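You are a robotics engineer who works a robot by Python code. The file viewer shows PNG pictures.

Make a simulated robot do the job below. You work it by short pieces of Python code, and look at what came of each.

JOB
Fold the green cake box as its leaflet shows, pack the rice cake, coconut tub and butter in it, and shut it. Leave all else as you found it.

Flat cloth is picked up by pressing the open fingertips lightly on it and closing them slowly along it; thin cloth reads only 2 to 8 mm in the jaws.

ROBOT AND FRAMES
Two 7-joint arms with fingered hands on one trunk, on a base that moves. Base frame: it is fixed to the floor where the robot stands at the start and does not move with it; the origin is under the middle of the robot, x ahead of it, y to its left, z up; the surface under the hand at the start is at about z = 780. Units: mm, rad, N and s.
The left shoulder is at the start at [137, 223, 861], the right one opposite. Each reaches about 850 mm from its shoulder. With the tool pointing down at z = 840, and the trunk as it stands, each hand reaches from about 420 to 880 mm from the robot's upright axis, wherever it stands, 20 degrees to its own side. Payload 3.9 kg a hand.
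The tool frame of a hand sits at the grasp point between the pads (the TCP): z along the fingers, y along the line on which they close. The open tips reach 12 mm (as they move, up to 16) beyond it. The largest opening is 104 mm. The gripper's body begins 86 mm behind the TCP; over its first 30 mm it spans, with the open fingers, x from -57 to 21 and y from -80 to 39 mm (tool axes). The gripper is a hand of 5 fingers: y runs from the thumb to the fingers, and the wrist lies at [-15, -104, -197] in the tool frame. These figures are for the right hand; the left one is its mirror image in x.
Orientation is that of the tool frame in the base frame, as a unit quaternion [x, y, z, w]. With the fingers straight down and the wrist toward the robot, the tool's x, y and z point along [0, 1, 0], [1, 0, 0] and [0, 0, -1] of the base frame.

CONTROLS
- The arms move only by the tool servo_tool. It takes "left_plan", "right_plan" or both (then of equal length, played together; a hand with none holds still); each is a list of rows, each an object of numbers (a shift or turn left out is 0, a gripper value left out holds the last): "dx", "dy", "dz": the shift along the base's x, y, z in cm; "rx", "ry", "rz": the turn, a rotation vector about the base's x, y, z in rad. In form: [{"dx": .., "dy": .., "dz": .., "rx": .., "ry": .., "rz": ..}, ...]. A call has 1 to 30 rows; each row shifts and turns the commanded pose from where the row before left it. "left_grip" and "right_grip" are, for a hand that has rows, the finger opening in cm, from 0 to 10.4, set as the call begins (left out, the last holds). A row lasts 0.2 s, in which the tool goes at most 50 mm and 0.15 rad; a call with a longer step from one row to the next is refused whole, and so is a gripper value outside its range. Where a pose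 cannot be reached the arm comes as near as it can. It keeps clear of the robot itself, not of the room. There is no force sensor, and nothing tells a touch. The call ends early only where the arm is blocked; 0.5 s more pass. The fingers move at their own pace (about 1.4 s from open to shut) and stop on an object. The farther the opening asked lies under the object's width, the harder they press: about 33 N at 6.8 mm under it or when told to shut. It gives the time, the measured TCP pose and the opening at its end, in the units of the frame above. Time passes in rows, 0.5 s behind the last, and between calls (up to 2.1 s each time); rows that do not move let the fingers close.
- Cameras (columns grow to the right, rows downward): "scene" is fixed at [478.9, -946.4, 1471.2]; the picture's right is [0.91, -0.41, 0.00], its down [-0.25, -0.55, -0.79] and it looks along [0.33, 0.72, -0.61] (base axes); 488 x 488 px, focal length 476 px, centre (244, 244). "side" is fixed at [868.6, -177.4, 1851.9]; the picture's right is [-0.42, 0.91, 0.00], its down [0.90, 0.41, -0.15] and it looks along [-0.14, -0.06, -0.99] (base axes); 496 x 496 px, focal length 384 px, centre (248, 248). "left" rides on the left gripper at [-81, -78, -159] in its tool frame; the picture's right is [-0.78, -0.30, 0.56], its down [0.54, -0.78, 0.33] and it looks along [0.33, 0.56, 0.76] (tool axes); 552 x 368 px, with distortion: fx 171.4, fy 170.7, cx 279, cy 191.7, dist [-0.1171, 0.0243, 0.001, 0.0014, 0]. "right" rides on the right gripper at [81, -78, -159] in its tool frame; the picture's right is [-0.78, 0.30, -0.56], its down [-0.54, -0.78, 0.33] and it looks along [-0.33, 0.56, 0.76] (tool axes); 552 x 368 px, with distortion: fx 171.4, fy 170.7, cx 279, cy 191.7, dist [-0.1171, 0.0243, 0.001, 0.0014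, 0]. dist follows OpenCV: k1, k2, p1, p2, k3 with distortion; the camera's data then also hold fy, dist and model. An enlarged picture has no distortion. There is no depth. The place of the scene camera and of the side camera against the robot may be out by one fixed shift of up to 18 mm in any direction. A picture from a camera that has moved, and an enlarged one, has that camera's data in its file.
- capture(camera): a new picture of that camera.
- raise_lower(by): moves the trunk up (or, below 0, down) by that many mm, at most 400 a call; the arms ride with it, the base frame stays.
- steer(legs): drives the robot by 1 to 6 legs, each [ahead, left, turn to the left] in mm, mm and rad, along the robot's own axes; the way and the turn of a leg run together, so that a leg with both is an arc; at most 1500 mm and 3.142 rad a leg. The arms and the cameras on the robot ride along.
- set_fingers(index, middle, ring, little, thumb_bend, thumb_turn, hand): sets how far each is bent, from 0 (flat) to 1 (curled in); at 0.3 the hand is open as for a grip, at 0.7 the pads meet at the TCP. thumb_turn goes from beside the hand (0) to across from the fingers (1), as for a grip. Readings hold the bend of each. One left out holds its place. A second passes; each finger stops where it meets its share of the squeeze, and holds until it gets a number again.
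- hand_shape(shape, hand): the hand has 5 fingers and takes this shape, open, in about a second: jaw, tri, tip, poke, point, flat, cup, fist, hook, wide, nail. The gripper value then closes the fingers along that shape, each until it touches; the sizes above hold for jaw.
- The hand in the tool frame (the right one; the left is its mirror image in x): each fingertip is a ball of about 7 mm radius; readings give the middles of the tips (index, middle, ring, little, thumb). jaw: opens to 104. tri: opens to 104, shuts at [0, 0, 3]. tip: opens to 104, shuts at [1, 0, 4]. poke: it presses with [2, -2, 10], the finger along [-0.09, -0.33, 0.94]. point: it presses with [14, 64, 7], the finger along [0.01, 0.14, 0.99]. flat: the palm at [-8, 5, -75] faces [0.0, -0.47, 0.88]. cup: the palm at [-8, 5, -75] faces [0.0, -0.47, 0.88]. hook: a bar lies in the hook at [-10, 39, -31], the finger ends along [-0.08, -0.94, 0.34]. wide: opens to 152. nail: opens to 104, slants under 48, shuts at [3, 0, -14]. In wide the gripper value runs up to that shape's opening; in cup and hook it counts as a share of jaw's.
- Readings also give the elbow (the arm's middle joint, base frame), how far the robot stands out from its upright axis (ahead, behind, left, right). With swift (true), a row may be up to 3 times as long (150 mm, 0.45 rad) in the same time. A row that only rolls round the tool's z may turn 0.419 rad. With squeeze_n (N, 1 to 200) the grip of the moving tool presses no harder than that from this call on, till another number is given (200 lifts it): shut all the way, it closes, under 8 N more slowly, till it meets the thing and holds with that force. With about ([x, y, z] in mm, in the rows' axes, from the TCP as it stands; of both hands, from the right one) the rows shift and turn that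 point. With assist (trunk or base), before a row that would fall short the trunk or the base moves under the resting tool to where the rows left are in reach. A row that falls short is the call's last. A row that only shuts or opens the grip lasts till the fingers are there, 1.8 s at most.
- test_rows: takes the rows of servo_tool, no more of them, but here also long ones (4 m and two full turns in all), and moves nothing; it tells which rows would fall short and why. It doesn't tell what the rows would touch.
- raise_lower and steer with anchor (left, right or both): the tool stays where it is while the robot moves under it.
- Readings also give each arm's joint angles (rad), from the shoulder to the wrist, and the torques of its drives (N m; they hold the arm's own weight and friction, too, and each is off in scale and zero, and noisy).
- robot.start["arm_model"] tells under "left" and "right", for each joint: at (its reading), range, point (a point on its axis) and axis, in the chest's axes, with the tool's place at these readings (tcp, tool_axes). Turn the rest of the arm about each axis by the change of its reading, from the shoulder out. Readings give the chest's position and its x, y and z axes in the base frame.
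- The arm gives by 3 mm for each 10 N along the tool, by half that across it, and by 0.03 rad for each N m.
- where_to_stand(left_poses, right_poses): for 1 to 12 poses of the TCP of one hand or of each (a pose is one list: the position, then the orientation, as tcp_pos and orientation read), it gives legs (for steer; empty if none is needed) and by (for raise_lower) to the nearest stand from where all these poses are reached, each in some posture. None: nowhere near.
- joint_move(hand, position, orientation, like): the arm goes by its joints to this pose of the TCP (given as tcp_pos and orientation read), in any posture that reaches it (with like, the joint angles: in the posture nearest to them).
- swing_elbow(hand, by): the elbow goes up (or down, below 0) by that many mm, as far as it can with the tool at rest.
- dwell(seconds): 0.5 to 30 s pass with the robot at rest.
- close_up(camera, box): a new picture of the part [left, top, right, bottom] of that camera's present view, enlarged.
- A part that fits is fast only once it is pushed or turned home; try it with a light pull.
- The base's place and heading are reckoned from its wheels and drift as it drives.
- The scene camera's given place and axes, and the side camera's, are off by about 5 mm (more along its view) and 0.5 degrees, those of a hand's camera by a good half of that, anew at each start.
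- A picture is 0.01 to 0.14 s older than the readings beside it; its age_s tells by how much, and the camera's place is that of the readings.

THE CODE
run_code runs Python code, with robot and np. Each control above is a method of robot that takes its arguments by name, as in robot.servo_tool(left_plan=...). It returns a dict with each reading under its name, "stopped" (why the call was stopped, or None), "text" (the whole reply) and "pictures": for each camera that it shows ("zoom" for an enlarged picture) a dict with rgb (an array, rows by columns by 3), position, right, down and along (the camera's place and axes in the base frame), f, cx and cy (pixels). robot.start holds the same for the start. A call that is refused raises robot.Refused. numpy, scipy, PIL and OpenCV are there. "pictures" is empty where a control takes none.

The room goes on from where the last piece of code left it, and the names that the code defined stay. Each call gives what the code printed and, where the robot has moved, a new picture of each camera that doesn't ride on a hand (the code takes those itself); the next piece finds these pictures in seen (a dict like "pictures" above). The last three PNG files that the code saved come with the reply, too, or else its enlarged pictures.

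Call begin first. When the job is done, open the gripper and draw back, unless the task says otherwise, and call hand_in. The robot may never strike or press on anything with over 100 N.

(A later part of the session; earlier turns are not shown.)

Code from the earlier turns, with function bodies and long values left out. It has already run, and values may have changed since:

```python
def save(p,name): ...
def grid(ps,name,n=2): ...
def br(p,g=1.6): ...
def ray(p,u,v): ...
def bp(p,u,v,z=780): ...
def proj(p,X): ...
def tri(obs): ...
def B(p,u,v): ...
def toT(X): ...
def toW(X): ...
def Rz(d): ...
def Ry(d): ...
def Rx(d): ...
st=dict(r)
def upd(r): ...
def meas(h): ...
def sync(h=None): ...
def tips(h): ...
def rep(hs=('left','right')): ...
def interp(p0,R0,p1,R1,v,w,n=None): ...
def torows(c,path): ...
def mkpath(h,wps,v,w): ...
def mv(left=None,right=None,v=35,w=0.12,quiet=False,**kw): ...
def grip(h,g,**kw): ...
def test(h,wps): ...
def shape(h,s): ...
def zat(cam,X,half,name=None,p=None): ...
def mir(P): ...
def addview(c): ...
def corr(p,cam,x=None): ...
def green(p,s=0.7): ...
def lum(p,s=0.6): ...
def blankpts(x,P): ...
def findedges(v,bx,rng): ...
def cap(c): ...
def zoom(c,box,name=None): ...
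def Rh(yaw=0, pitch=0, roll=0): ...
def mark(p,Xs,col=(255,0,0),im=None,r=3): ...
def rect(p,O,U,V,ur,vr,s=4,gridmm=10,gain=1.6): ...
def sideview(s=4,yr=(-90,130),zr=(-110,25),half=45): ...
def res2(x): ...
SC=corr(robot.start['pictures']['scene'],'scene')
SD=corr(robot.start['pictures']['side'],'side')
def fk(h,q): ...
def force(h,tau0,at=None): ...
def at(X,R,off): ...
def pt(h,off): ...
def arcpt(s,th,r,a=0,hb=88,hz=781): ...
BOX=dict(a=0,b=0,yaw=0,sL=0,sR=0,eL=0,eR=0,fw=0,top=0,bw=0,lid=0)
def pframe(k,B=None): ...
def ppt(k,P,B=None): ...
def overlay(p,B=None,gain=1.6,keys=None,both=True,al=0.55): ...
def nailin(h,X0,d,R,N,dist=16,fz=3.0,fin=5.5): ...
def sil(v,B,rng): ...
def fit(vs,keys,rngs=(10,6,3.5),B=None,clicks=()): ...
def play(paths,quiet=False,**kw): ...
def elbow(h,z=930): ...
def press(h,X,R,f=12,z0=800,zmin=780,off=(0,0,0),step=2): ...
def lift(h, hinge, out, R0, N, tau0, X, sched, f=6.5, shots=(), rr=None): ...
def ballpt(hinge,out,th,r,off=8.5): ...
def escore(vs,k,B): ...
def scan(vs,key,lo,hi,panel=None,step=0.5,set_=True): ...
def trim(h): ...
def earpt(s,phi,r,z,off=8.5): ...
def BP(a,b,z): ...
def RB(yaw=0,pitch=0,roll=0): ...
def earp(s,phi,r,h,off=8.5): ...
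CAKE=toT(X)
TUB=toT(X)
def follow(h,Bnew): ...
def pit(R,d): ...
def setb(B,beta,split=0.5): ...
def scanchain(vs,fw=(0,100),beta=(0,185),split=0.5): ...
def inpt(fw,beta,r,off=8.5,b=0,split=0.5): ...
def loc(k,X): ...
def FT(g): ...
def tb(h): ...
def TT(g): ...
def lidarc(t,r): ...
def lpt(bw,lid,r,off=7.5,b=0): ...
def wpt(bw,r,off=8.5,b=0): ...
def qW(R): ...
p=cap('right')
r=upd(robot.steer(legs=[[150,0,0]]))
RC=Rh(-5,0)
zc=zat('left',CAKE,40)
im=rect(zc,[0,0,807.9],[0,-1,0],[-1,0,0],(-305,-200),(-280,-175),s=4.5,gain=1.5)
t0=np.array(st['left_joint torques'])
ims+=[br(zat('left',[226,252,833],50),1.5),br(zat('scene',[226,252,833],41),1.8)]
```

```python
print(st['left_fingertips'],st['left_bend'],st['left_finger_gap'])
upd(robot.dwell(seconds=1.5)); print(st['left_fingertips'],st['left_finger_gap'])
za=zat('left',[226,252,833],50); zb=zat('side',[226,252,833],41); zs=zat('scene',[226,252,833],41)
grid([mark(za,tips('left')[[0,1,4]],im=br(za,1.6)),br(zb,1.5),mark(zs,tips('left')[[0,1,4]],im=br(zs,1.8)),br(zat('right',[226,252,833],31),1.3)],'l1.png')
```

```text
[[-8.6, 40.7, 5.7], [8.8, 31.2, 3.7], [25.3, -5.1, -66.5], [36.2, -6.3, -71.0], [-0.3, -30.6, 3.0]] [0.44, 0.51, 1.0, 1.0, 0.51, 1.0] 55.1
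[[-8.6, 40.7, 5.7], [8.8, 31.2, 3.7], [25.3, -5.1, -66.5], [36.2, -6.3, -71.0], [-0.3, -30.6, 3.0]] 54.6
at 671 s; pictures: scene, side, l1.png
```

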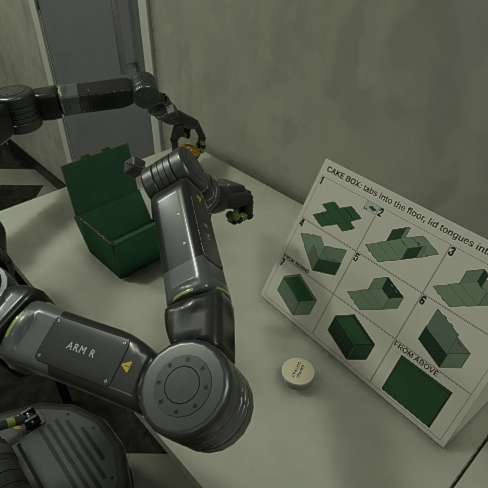

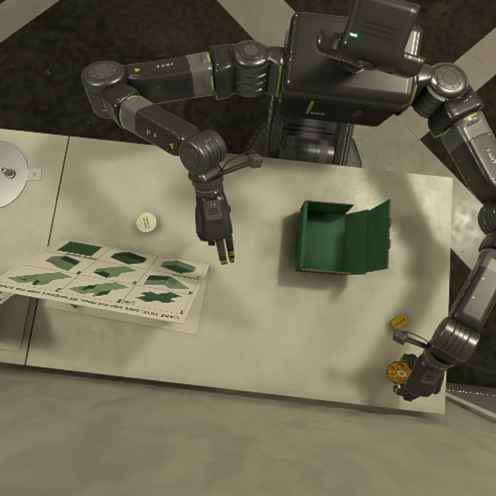

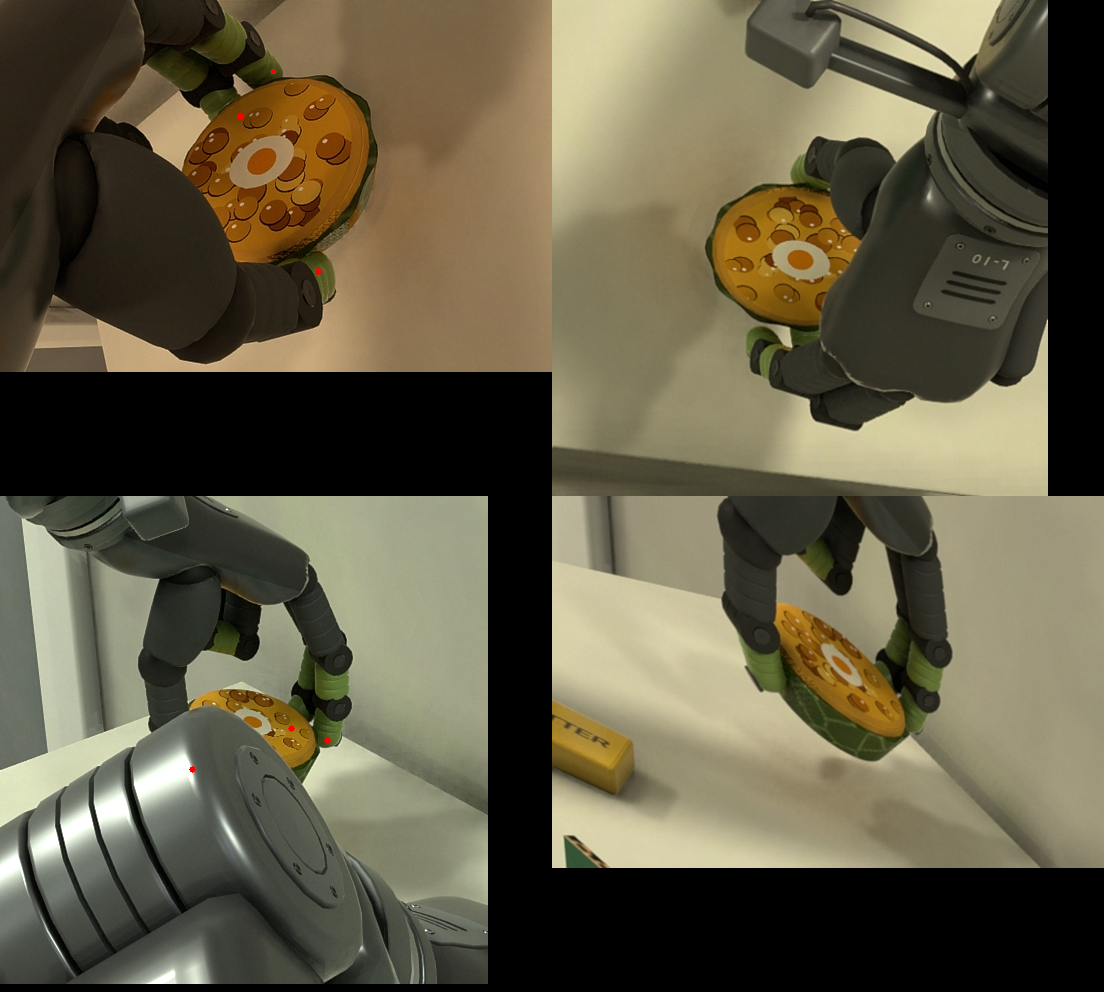

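```python
for z in (818,812,807,803,800,798):
    mv(left=((226,252.5,z),RC),v=3,quiet=True); F=force('left',t0); print(z,F,st['left_finger_gap'])
    if F[2]>4: break
ims=[br(zat('right',[226,252,800],31),1.3)]
grip('left',66); grip('left',76); grip('left',92); upd(robot.dwell(seconds=0.5))
ims.append(br(zat('right',[226,252,800],31),1.3))
zc=zat('left',[226,252,805],50)
ims.append(rect(zc,[0,0,807.9],[0,-1,0],[-1,0,0],(-305,-200),(-280,-175),s=4.5,gain=1.5))
ims.append(rect(zat('side',CAKE,41),[0,0,807.9],[0,-1,0],[-1,0,0],(-305,-200),(-280,-175),s=4.5,gain=1.3))
grid(ims,'l1.png'); print(st['left_fingertips'])
```

```text
818 [-0.3  0.1 -0.2] 53.9
812 [ 0.1  0.1 -0.5] 53.8
807 [-0.1  0.1 -0.2] 53.6
803 [-0.4  0.4  0.2] 53.4
800 [ 0.4 -0.1 -0.5] 53.4
798 [-0.2 -0.  -0. ] 53.5
[[-8.8, 53.4, 3.8], [8.8, 52.7, 4.9], [24.7, -6.3, -55.5], [36.0, -8.0, -62.7], [-0.2, -54.2, 2.7]]
at 686 s; pictures: scene, side, l1.png
```

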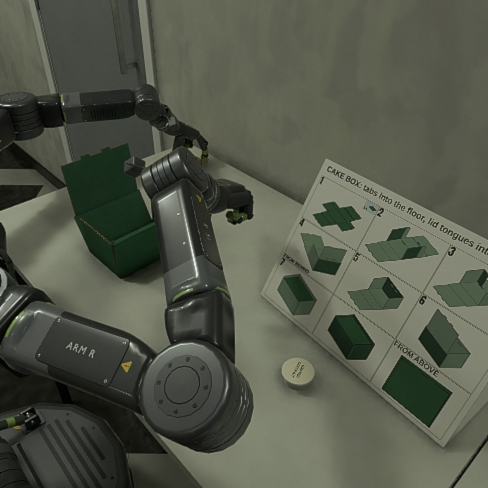

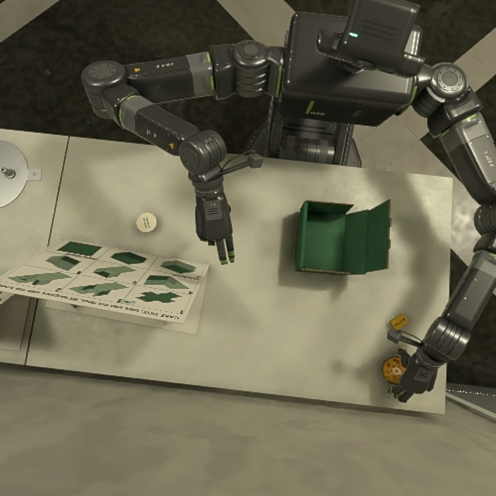

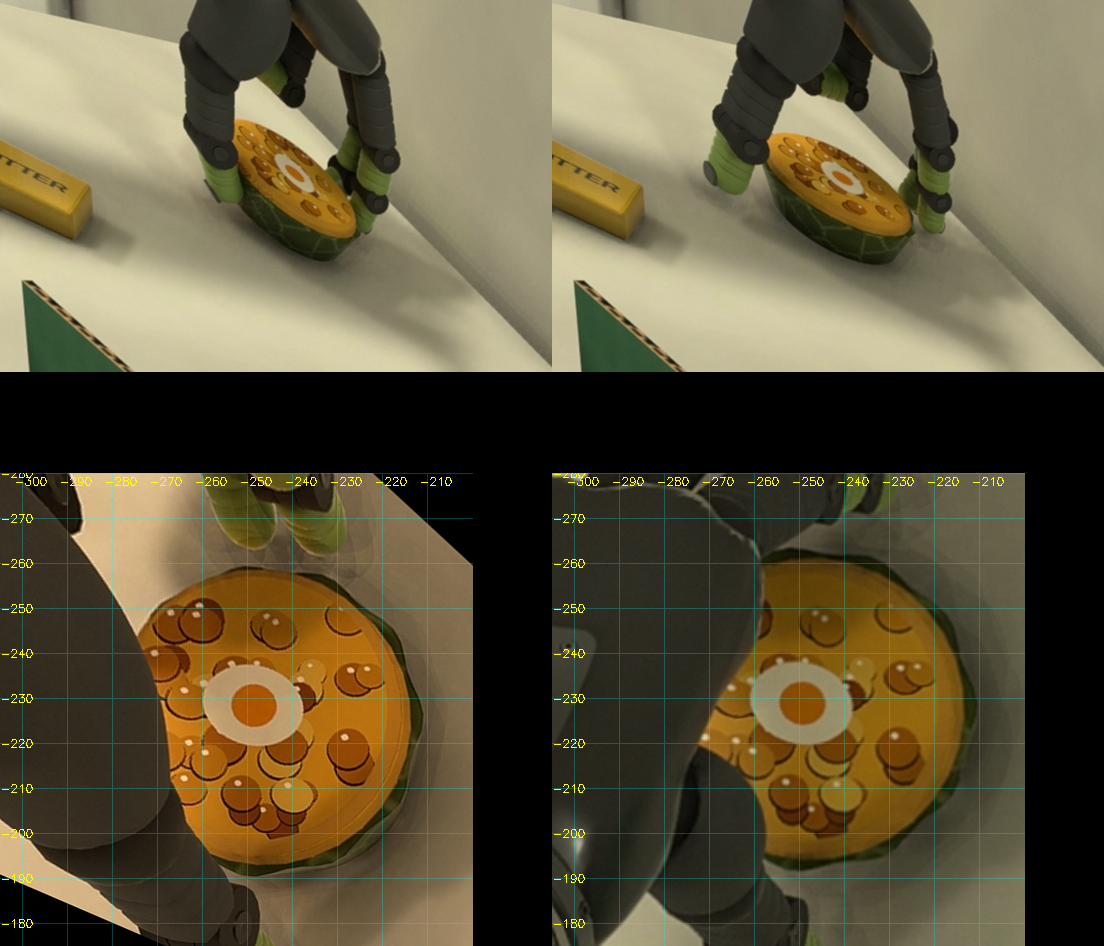

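```python
mv(left=((228.3,249,798),RC),v=3,quiet=True); print(meas('left')[0])
grip('left',74,squeeze_n=14); upd(robot.dwell(seconds=0.5)); print(st['left_finger_gap'],st['left_fingertips'])
grip('left',58); upd(robot.dwell(seconds=0.8)); print(st['left_finger_gap'],st['left_fingertips'])
ims=[br(zat('right',[226,250,800],31),1.3)]
mv(left=((228.3,249,825),RC),v=5); upd(robot.dwell(seconds=1)); print(st['left_finger_gap'],st['left_fingertips'])
ims+=[br(zat('right',[226,250,827],31),1.3),br(zat('left',[226,250,828],50),1.5),br(zat('scene',[226,250,828],41),1.8)]
grid(ims,'l1.png')
```

```text
[228.7 247.9 797.9]
75.4 [[-9.3, 44.2, 3.3], [9.2, 44.0, 3.6], [23.8, -7.5, -56.8], [36.8, -8.7, -61.5], [0.2, -45.0, 2.9]]
56.6 [[-8.2, 34.3, 4.5], [8.4, 33.2, 3.2], [25.1, -5.6, -61.0], [36.0, -7.1, -65.9], [-0.1, -38.7, 2.7]]
left p [229.4 247.5 826.2] err [ 1.1 -1.5  1.2] rot_err_deg [-0.1 -0.1  0. ] gap 57.5 elbow [-156.9  388.  1009.3] q [1.83, 0.58, -1.54, 1.03, 1.3, -1.02, 0.44]
57.5 [[-9.2, 32.9, 4.1], [9.0, 32.9, 3.9], [25.2, -6.9, -57.5], [35.9, -7.8, -63.3], [-0.1, -38.7, 2.7]]
at 699 s; pictures: scene, side, l1.png
```

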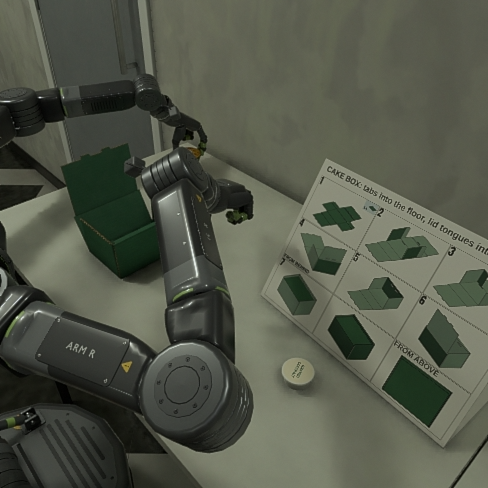

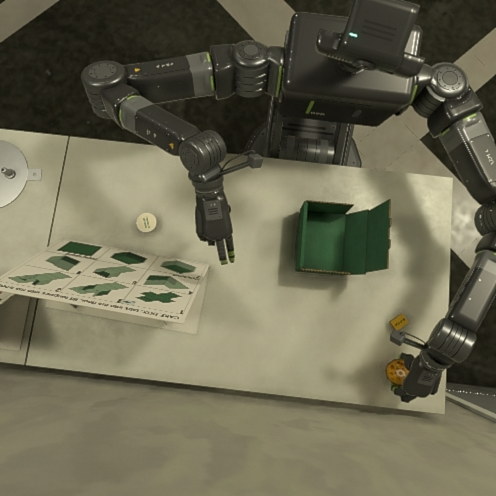

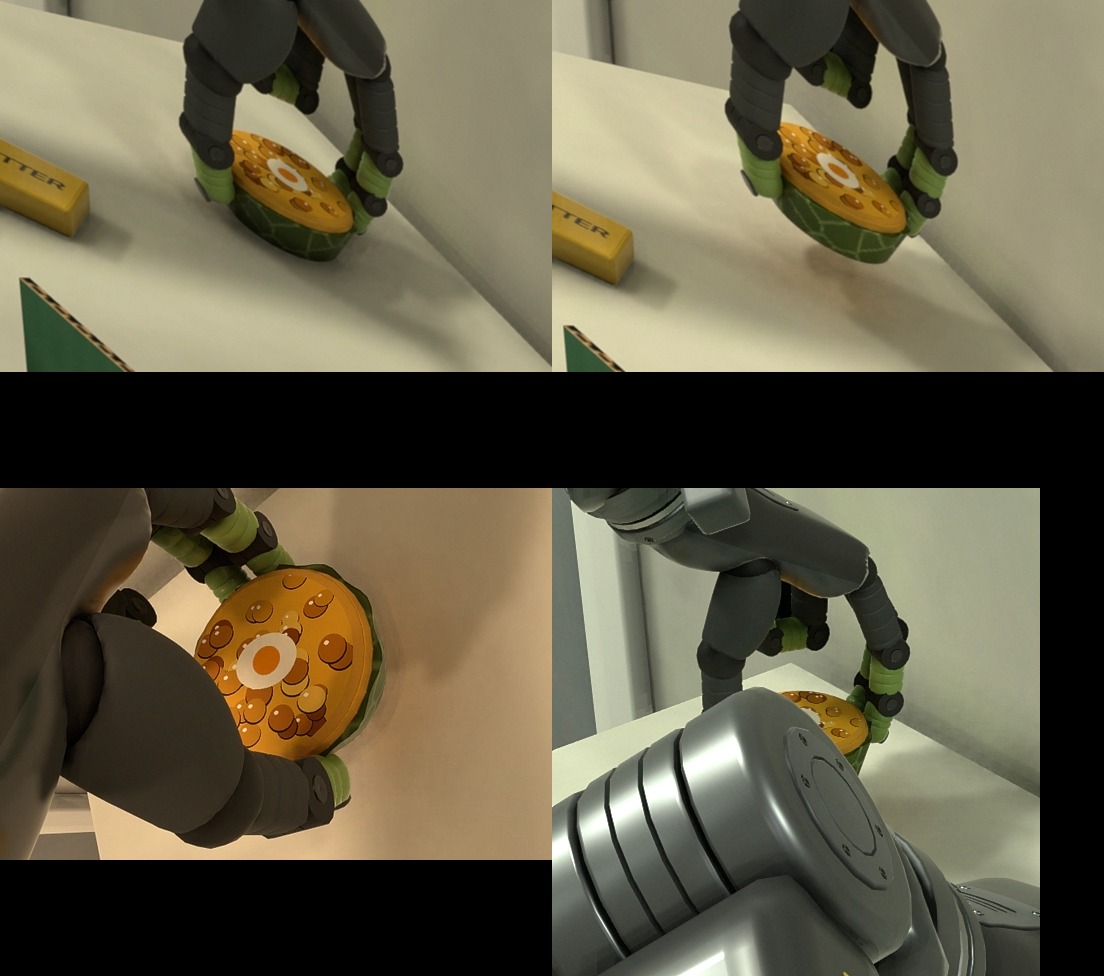

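```python
grip('left',53); upd(robot.dwell(seconds=0.8)); print(st['left_finger_gap'],st['left_fingertips'])
ims=[br(zat('right',[226,250,827],31),1.3)]
assert st['left_finger_gap']>52
mv(left=((228,249,935),RC),v=12); print(st['left_finger_gap'])
mv(left=((205,130,935),Rh(0,0)),v=15); print(st['left_finger_gap'])
r=upd(robot.steer(legs=[[-100,0,0]])); print(r['stopped'],toT([*st['robot x, y, heading'][:2],0]),st['robot x, y, heading']); sync(); rep(); print(st['left_fingertips'])
B1=dict(BOX); B2=dict(BOX)
fit([zat('side',BP(40,0,820),75)],['a','b','yaw'],rngs=(5,3),B=B1)
vs=[cap('right'),cap('left')]; fit(vs,['a','b','yaw'],rngs=(5,3),B=B2)
grid(ims+[overlay(v,B2,gain=1.3,al=0.35) for v in vs],'l1.png')
```

```text
53.3 [[-9.1, 32.0, 5.0], [9.1, 32.1, 3.2], [23.8, -6.3, -57.8], [35.8, -8.1, -63.7], [0.3, -36.7, 2.9]]
left p [229.9 247.3 934.4] err [ 1.9 -1.7 -0.6] rot_err_deg [-0.1 -0.1  0. ] gap 53.3 elbow [-152.2  373.5 1060.1] q [2.0, 0.52, -1.48, 0.92, 1.38, -1.2, 0.34]
53.3
left p [206.5 129.3 935.6] err [ 1.5 -0.7  0.6] rot_err_deg [-0.1  0.1  0.1] gap 53.3 elbow [-135.2  323.2 1078.8] q [2.04, 0.37, -1.56, 1.07, 1.29, -1.27, 0.75]
53.3
None [-618.6    2.4    0. ] [129.6, -240.4, 0.306]
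left p [107.9 129.6 936.2] err [0. 0. 0.] rot_err_deg [0. 0. 0.] gap 53.3 elbow [-237.3  325.5 1076.8] q [2.04, 0.37, -1.56, 1.07, 1.29, -1.27, 0.75]
right p [-142.2 -229.9  949.4] err [0. 0. 0.] rot_err_deg [0. 0. 0.] gap 97.0 elbow [-427.8 -527.7 1040.8] q [2.08, 1.26, -1.4, 2.28, 1.34, -1.26, 0.83]
[[-9.1, 32.0, 5.0], [9.1, 32.1, 3.2], [24.4, -5.8, -58.4], [35.8, -8.1, -63.7], [0.3, -36.7, 2.9]]
{'a': -87.0, 'b': 22.3, 'yaw': 92.5} n {'sL': 53, 'fw': 17, 'bw': 19, 'lid': 47, 'sR': 31} med 0.64
{'a': -88.0, 'b': 21.1, 'yaw': 92.5} n {'sL': 23, 'eL': 1, 'fw': 11, 'in': 8, 'bw': 38, 'lid': 41, 'sR': 76, 'eR': 6} med 0.26
at 712 s; pictures: scene, side, l1.png
```

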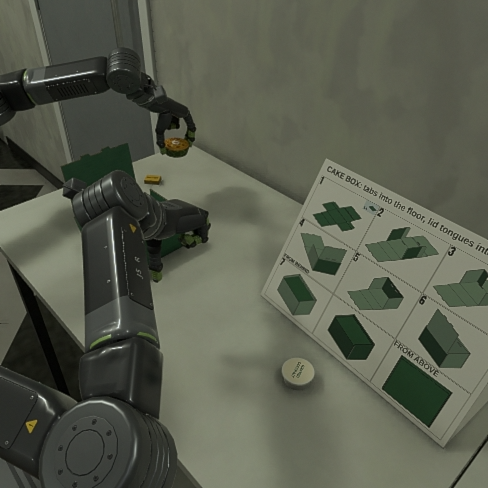

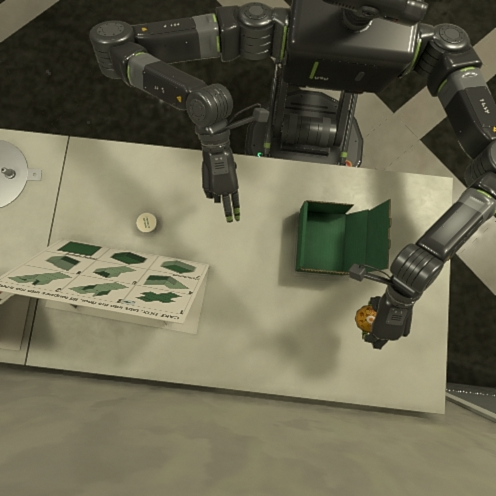

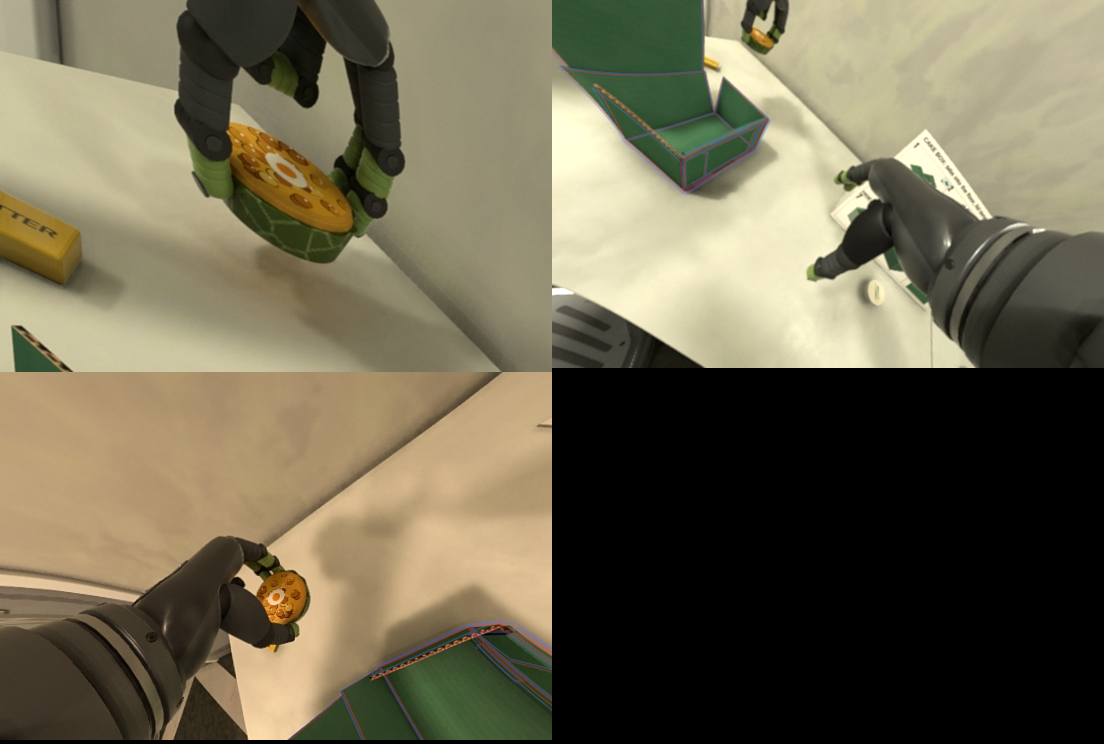

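```python
BOX.update(a=-87.8,b=21.5,yaw=92.5)
def clear(h):
    p,R,pts,axs=fk(h,st[h+'_joint angles']); el=toT(st[h+'_elbow']); wr=p+R@[(-15 if h=='right' else 15),-104,-197]
    L=ppt('lid',[[a,b,0] for a in np.linspace(150,272,8) for b in np.linspace(-82,82,12)])
    seg=np.linspace(wr,el,30); cam=p+R@[(81 if h=='right' else -81),-78,-159]
    return np.linalg.norm(L[:,None]-seg[None],axis=2).min().round(0),np.linalg.norm(L-cam,axis=1).min().round(0)
RP=RB(-90,0)
mv(right=((-150,-300,950),Rh(10,8)),quiet=True)
mv(left=((60,40,935),RP),v=15,quiet=True)
mv(left=(BP(18,-16,935),RP),v=15); print(clear('left'))
elbow('left',1130)
mv(left=(BP(18,-16,880),RP),v=12); print(clear('left'))
mv(left=(BP(18,-16,840),RP),v=10); print(clear('left'),st['left_finger_gap'])
vs=[zat('side',BP(20,0,840),55),zat('left',BP(10,-10,820),80),zat('right',BP(20,0,880),60),zat('scene',BP(40,0,900),70)]
grid([overlay(v,gain=1.5,al=0.25) for v in vs],'l1.png')
```

```text
left p [-73.7  40.  935.1] err [-1.1 -0.1  0.1] rot_err_deg [-0.  -0.3 -0. ] gap 53.3 elbow [-254.2  347.1 1102.8] q [2.13, 0.44, -1.56, 1.82, 1.25, -1.55, 1.42]
(np.float64(150.0), np.float64(221.0))
elbow left [-261.3  342.1 1127.5] None
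left p [-74.5  39.4 880.6] err [-1.9 -0.8  0.6] rot_err_deg [ 0.1 -0.1 -0. ] gap 53.3 elbow [-252.4  345.7 1102.3] q [2.14, 0.43, -1.73, 1.87, 1.21, -1.42, 1.53]
(np.float64(112.0), np.float64(197.0))
left p [-72.7  39.9 838.9] err [-0.1 -0.2 -1.1] rot_err_deg [-0.  -0.2 -0. ] gap 53.3 elbow [-246.5  343.6 1085.1] q [2.09, 0.43, -1.78, 1.89, 1.13, -1.37, 1.59]
(np.float64(78.0), np.float64(187.0)) 53.3
at 727 s; pictures: scene, side, l1.png
```

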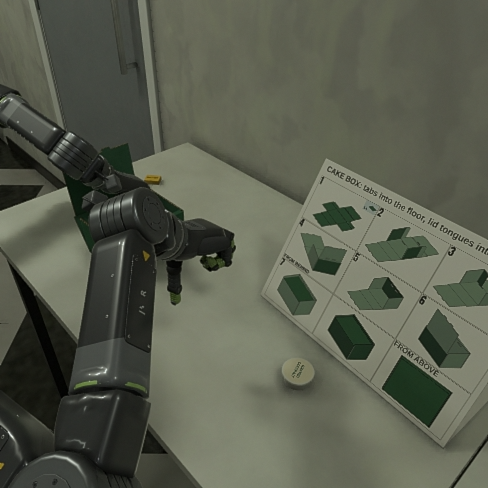

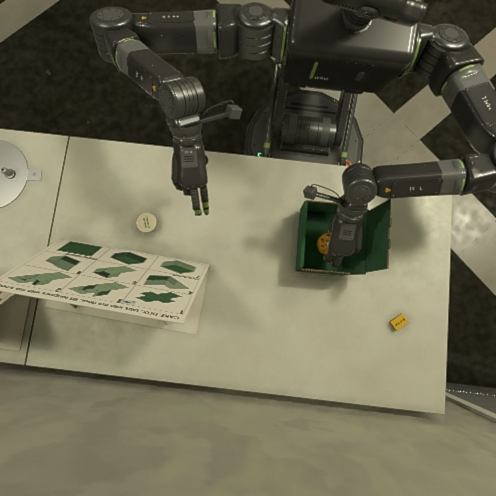

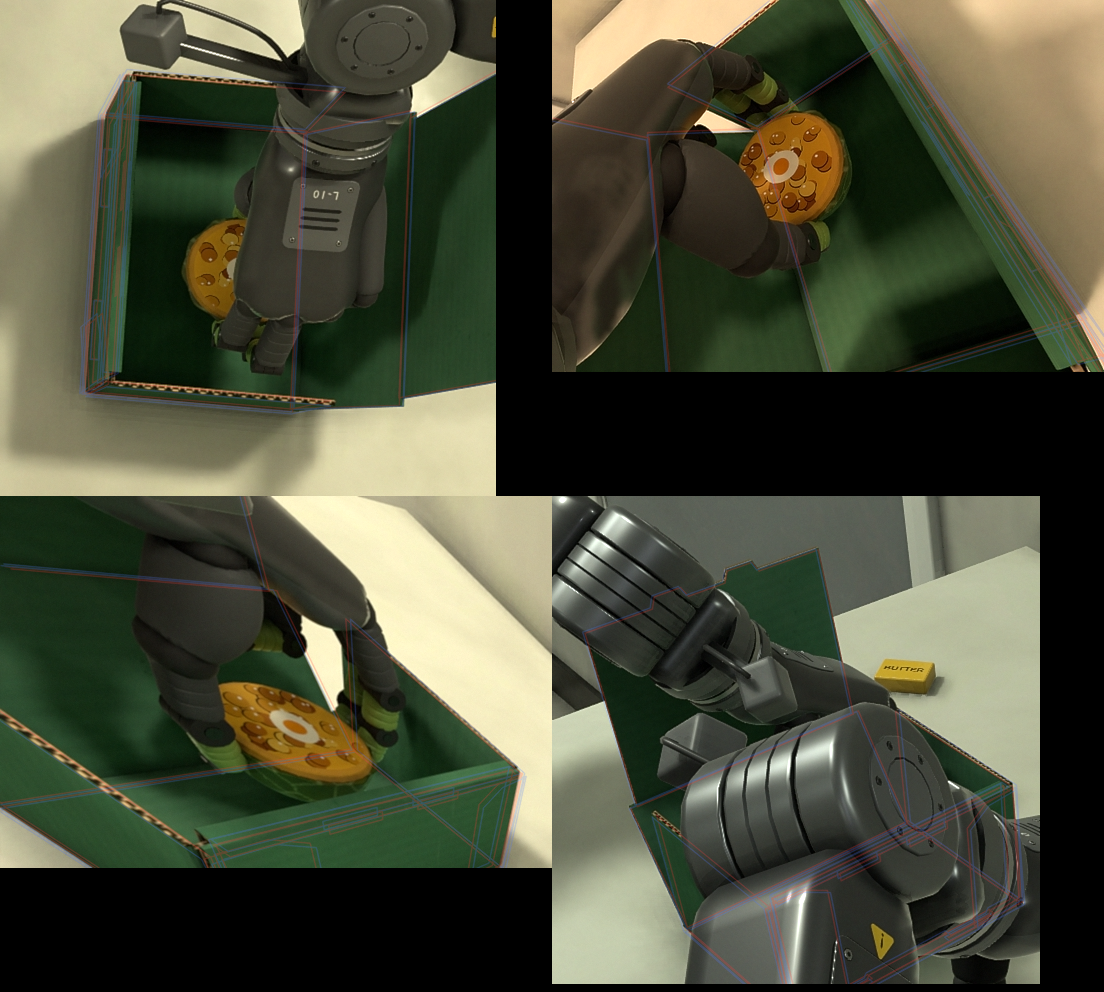

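```python
elbow('left',1140); t0=np.array(st['left_joint torques'])
for z in (825,812,806,803,801,799.5):
    mv(left=(BP(18,-17,z),RP),v=4,quiet=True); F=force('left',t0); print(z,meas('left')[0][2].round(1),F,clear('left'),st['left_finger_gap'])
    if F[2]>3: break
ims=[br(zat('left',BP(10,-10,800),70),1.7)]
grip('left',62); grip('left',72); upd(robot.dwell(seconds=0.6)); print(st['left_finger_gap'],st['left_fingertips'])
ims.append(br(zat('left',BP(10,-10,800),70),1.7))
ims.append(overlay(zat('scene',BP(60,30,900),60),gain=1.5,al=0.25))
grid(ims,'l1.png')
```

```text
elbow left [-257.6  324.9 1135.4] None
825 823.2 [ 0.8 -0.1 -4. ] (np.float64(79.0), np.float64(187.0)) 53.3
812 810.4 [ 1.3 -0.7 -4.3] (np.float64(70.0), np.float64(185.0)) 53.3
806 805.4 [ 0.4  0.  -3. ] (np.float64(65.0), np.float64(184.0)) 53.3
803 802.4 [ 1.1 -0.2 -3.9] (np.float64(63.0), np.float64(185.0)) 53.3
801 800.5 [ 0.4 -0.  -2.3] (np.float64(61.0), np.float64(184.0)) 53.3
799.5 798.9 [ 0.8 -0.1 -1.9] (np.float64(60.0), np.float64(183.0)) 53.2
74.2 [[-8.9, 42.7, 3.6], [8.9, 42.4, 4.7], [24.7, -6.4, -54.6], [36.8, -7.8, -61.8], [-0.1, -43.6, 3.2]]
at 741 s; pictures: scene, side, l1.png
```

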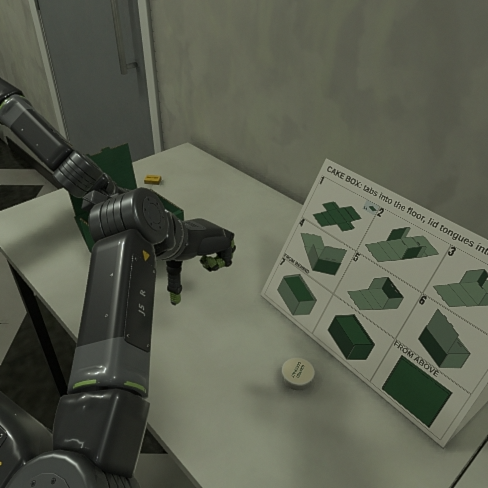

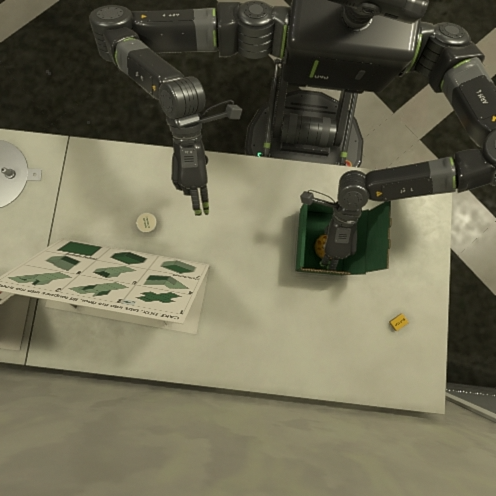

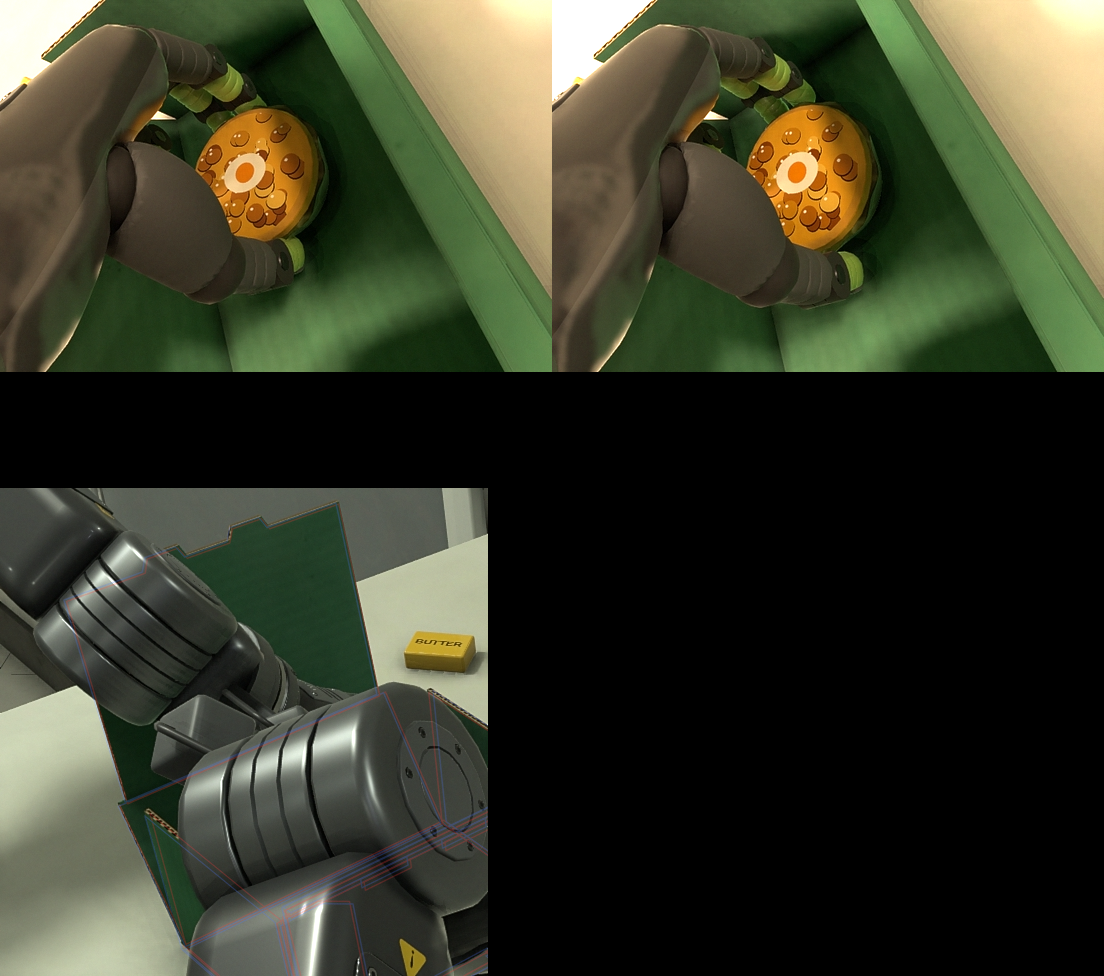

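```python
grip('left',78)
mv(left=(BP(18,-16,830),RP),v=5,quiet=True)
mv(left=(BP(10,-10,945),RP),v=15)
mv(left=((70,60,945),RP),right=((-85,-455,890),Rh(10,0)),right_grip=8.0,squeeze_n=200)
mv(left=((95,250,900),Rh(-30,0)),v=25)
vs=[zat('side',BP(40,0,820),75),cap('right'),cap('left')]; fit(vs,['a','b','yaw','bw','lid'],rngs=(5,3))
def floorview(z=811,s=3.5,cam='side'):
    return rect(zat(cam,BP(0,0,z),55),BP(0,0,z),Rz(BOX['yaw'])@[1,0,0],Rz(BOX['yaw'])@[0,-1,0],(-75,85),(-100,100),s=s,gain=1.6)
zt=zat('right',TUB,40)
grid([floorview(),rect(zt,[0,0,802.6],[0,-1,0],[-1,0,0],(410,515),(25,130),s=4.5,gain=1.1)],'l1.png')
```

```text
left p [-80.2  30.1 944.6] err [-2.  -1.9 -0.4] rot_err_deg [-0.  -0.   0.1] gap 80.5 elbow [-286.1  329.4 1184.4] q [2.42, 0.37, -1.88, 1.8, 1.47, -1.3, 1.49]
left p [ 69.   60.3 944.6] err [-1.   0.3 -0.4] rot_err_deg [ 0.1 -0.2 -0. ] gap 80.5 elbow [-248.5  289.7 1135.5] q [2.24, 0.26, -1.87, 1.2, 1.49, -1.19, 1.02]
right p [ -86.1 -455.   891.6] err [-1.1 -0.   1.6] rot_err_deg [ 0.1 -0.2 -0.2] gap 79.8 elbow [-477.5 -542.  1013.8] q [1.88, 1.43, -1.39, 1.69, 1.55, -1.18, 0.09]
left p [ 92.9 250.6 898.4] err [-2.1  0.6 -1.6] rot_err_deg [-0.2 -0.1  0.3] gap 80.5 elbow [-277.3  411.3 1065.3] q [2.01, 0.66, -1.68, 1.05, 1.8, -1.03, -0.15]
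{'a': -87.1, 'b': 25.1, 'yaw': 92.7, 'bw': 59.0, 'lid': 24.8} n {'sL': 37, 'fw': 30, 'in': 3, 'bw': 59, 'lid': 48, 'sR': 27, 'eR': 7} med 0.46
at 751 s; pictures: scene, side, l1.png
```

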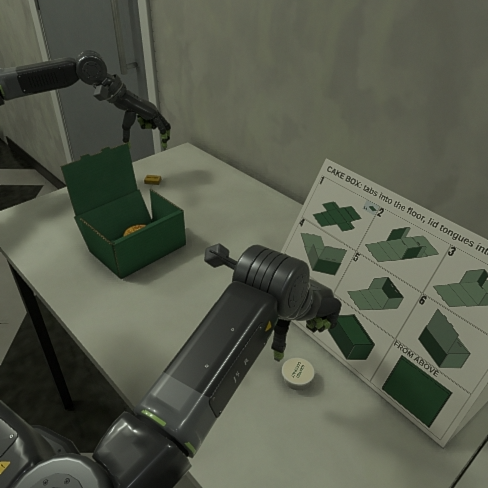

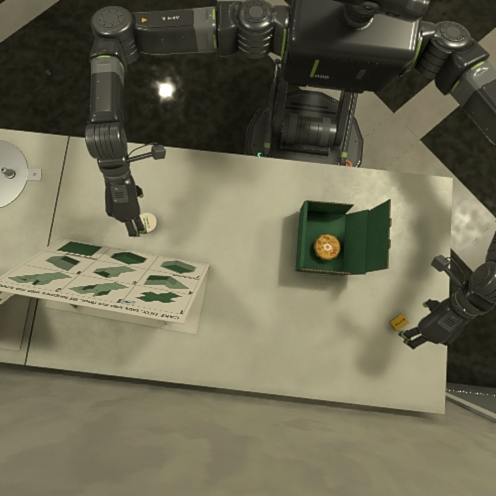

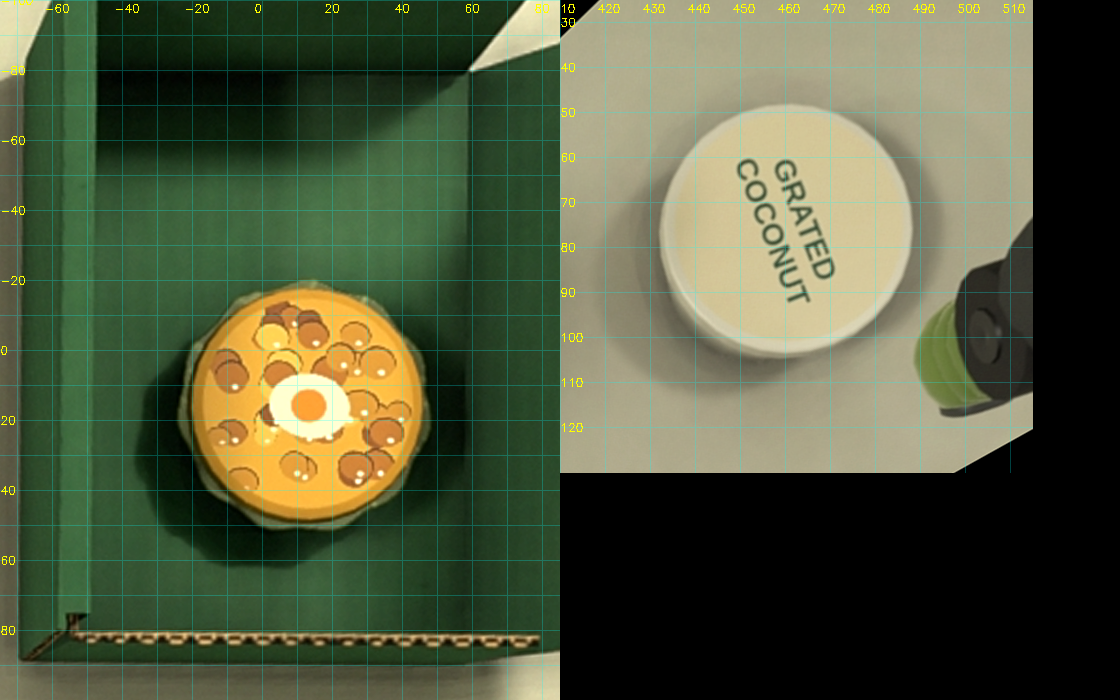

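```python
RTb=Rh(15,0)
mv(right=((-76,-461,840),RTb),v=15,quiet=True); elbow('right',960)
mv(right=((-76,-461,796),RTb),v=7)
grip('right',60,squeeze_n=12); upd(robot.dwell(seconds=0.5)); print(st['right_finger_gap'],st['right_fingertips'])
grip('right',42); upd(robot.dwell(seconds=0.8)); print(st['right_finger_gap'],st['right_fingertips'])
ims=[br(zat('right',TUB,50),1.1)]
mv(right=((-76,-461,822),RTb),v=5); upd(robot.dwell(seconds=1)); print(st['right_finger_gap'],st['right_fingertips'])
ims+=[br(zat('right',TUB+[0,0,26],50),1.1),br(zat('scene',TUB+[0,0,26],41),1.3),br(zat('left',TUB+[0,0,26],31),1.5)]
grid(ims,'l1.png')
```

```text
right p [ -76.8 -460.8  796.1] err [-0.8  0.2  0.1] rot_err_deg [ 0.2 -0.  -0.2] gap 79.8 elbow [-479.1 -539.2  994. ] q [1.72, 1.44, -1.47, 1.64, 1.6, -0.93, -0.07]
59.4 [[9.0, 36.6, 4.1], [-9.9, 37.5, 4.1], [-24.9, -7.1, -54.6], [-37.0, -7.8, -60.3], [0.8, -38.4, 2.7]]
44.6 [[9.6, 28.3, 3.9], [-9.1, 29.3, 4.4], [-24.9, -5.5, -64.0], [-36.6, -6.0, -69.8], [-0.4, -31.1, 3.4]]
right p [ -77.4 -460.5  823.5] err [-1.4  0.5  1.5] rot_err_deg [ 0.2 -0.  -0.2] gap 43.1 elbow [-476.4 -541.7 1001.1] q [1.75, 1.44, -1.43, 1.64, 1.61, -1.0, -0.07]
42.8 [[9.6, 28.3, 3.9], [-9.1, 29.3, 4.4], [-24.8, -4.9, -63.4], [-36.2, -5.2, -68.7], [0.0, -28.3, 3.5]]
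at 761 s; pictures: scene, side, l1.png
```

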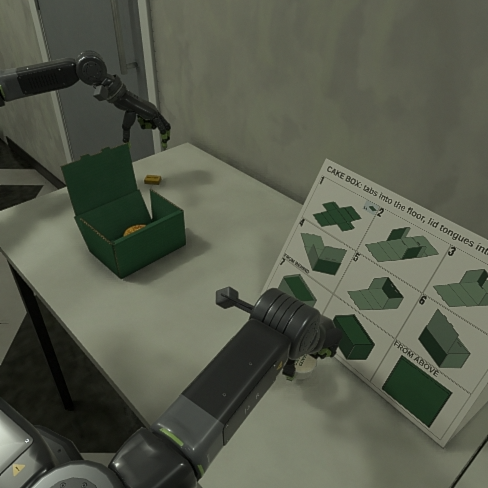

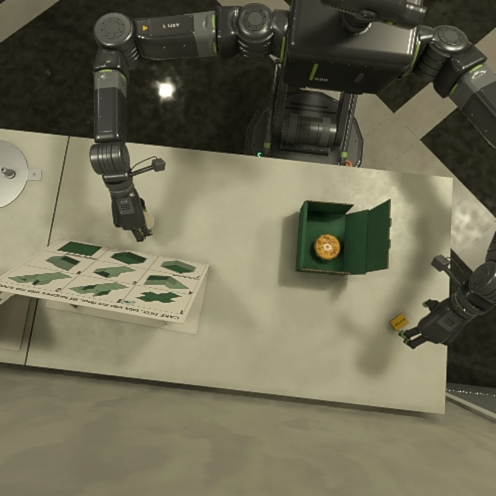

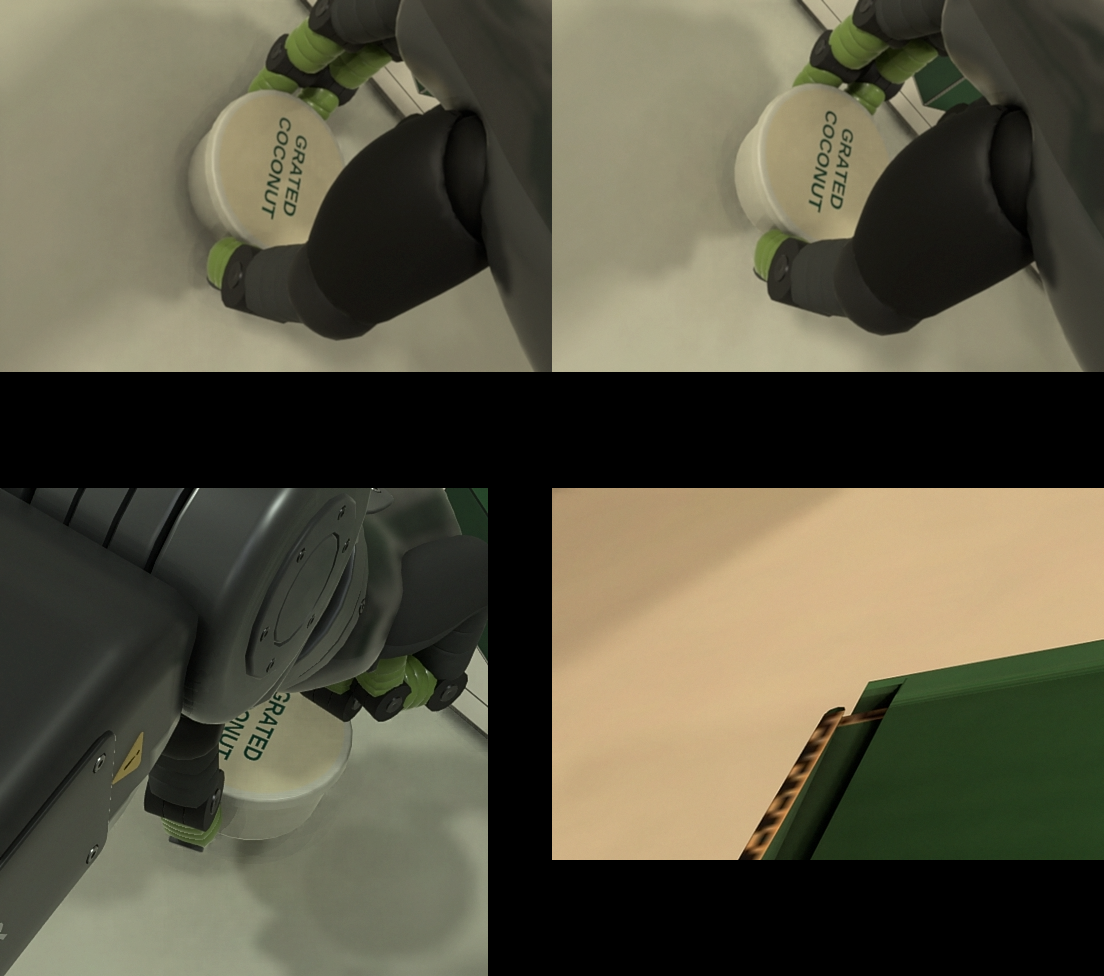

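```python
RQ=RB(-3,0)
mv(right=((-100,-440,930),RTb),v=15,quiet=True)
mv(right=((-140,-160,935),Rh(60,0)),v=20,quiet=True)
mv(right=(BP(20,52,935),RQ),v=15); print(st['right_finger_gap'],clear('right'))
mv(right=(BP(21,52,860),RQ),v=12); print(clear('right'))
mv(right=(BP(21,52,825),RQ),v=8); t0=np.array(st['right_joint torques'])
grid([overlay(zat('right',BP(20,50,820),70),gain=1.5,al=0.25),floorview(825),br(zat('left',BP(20,50,830),50),1.6)],'l1.png')
```

```text
right p [-140.4   44.8  935.3] err [-0.4  2.2  0.3] rot_err_deg [ 0.2 -0.  -0.2] gap 43.3 elbow [-234.2 -330.4 1043.7] q [1.93, 0.4, -1.32, 1.64, 1.89, -1.24, -0.3]
43.3 (np.float64(256.0), np.float64(217.0))
right p [-141.    45.7  859.4] err [-0.9  2.1 -0.6] rot_err_deg [ 0.2 -0.  -0.2] gap 42.9 elbow [-236.2 -338.3 1007.5] q [1.82, 0.43, -1.4, 1.71, 1.79, -1.12, -0.31]
(np.float64(220.0), np.float64(187.0))
right p [-140.1   44.3  824.1] err [-0.   0.7 -0.9] rot_err_deg [ 0.2 -0.  -0.2] gap 41.5 elbow [-235.1 -346.   985.6] q [1.75, 0.44, -1.42, 1.73, 1.73, -1.08, -0.32]
at 775 s; pictures: scene, side, l1.png
```

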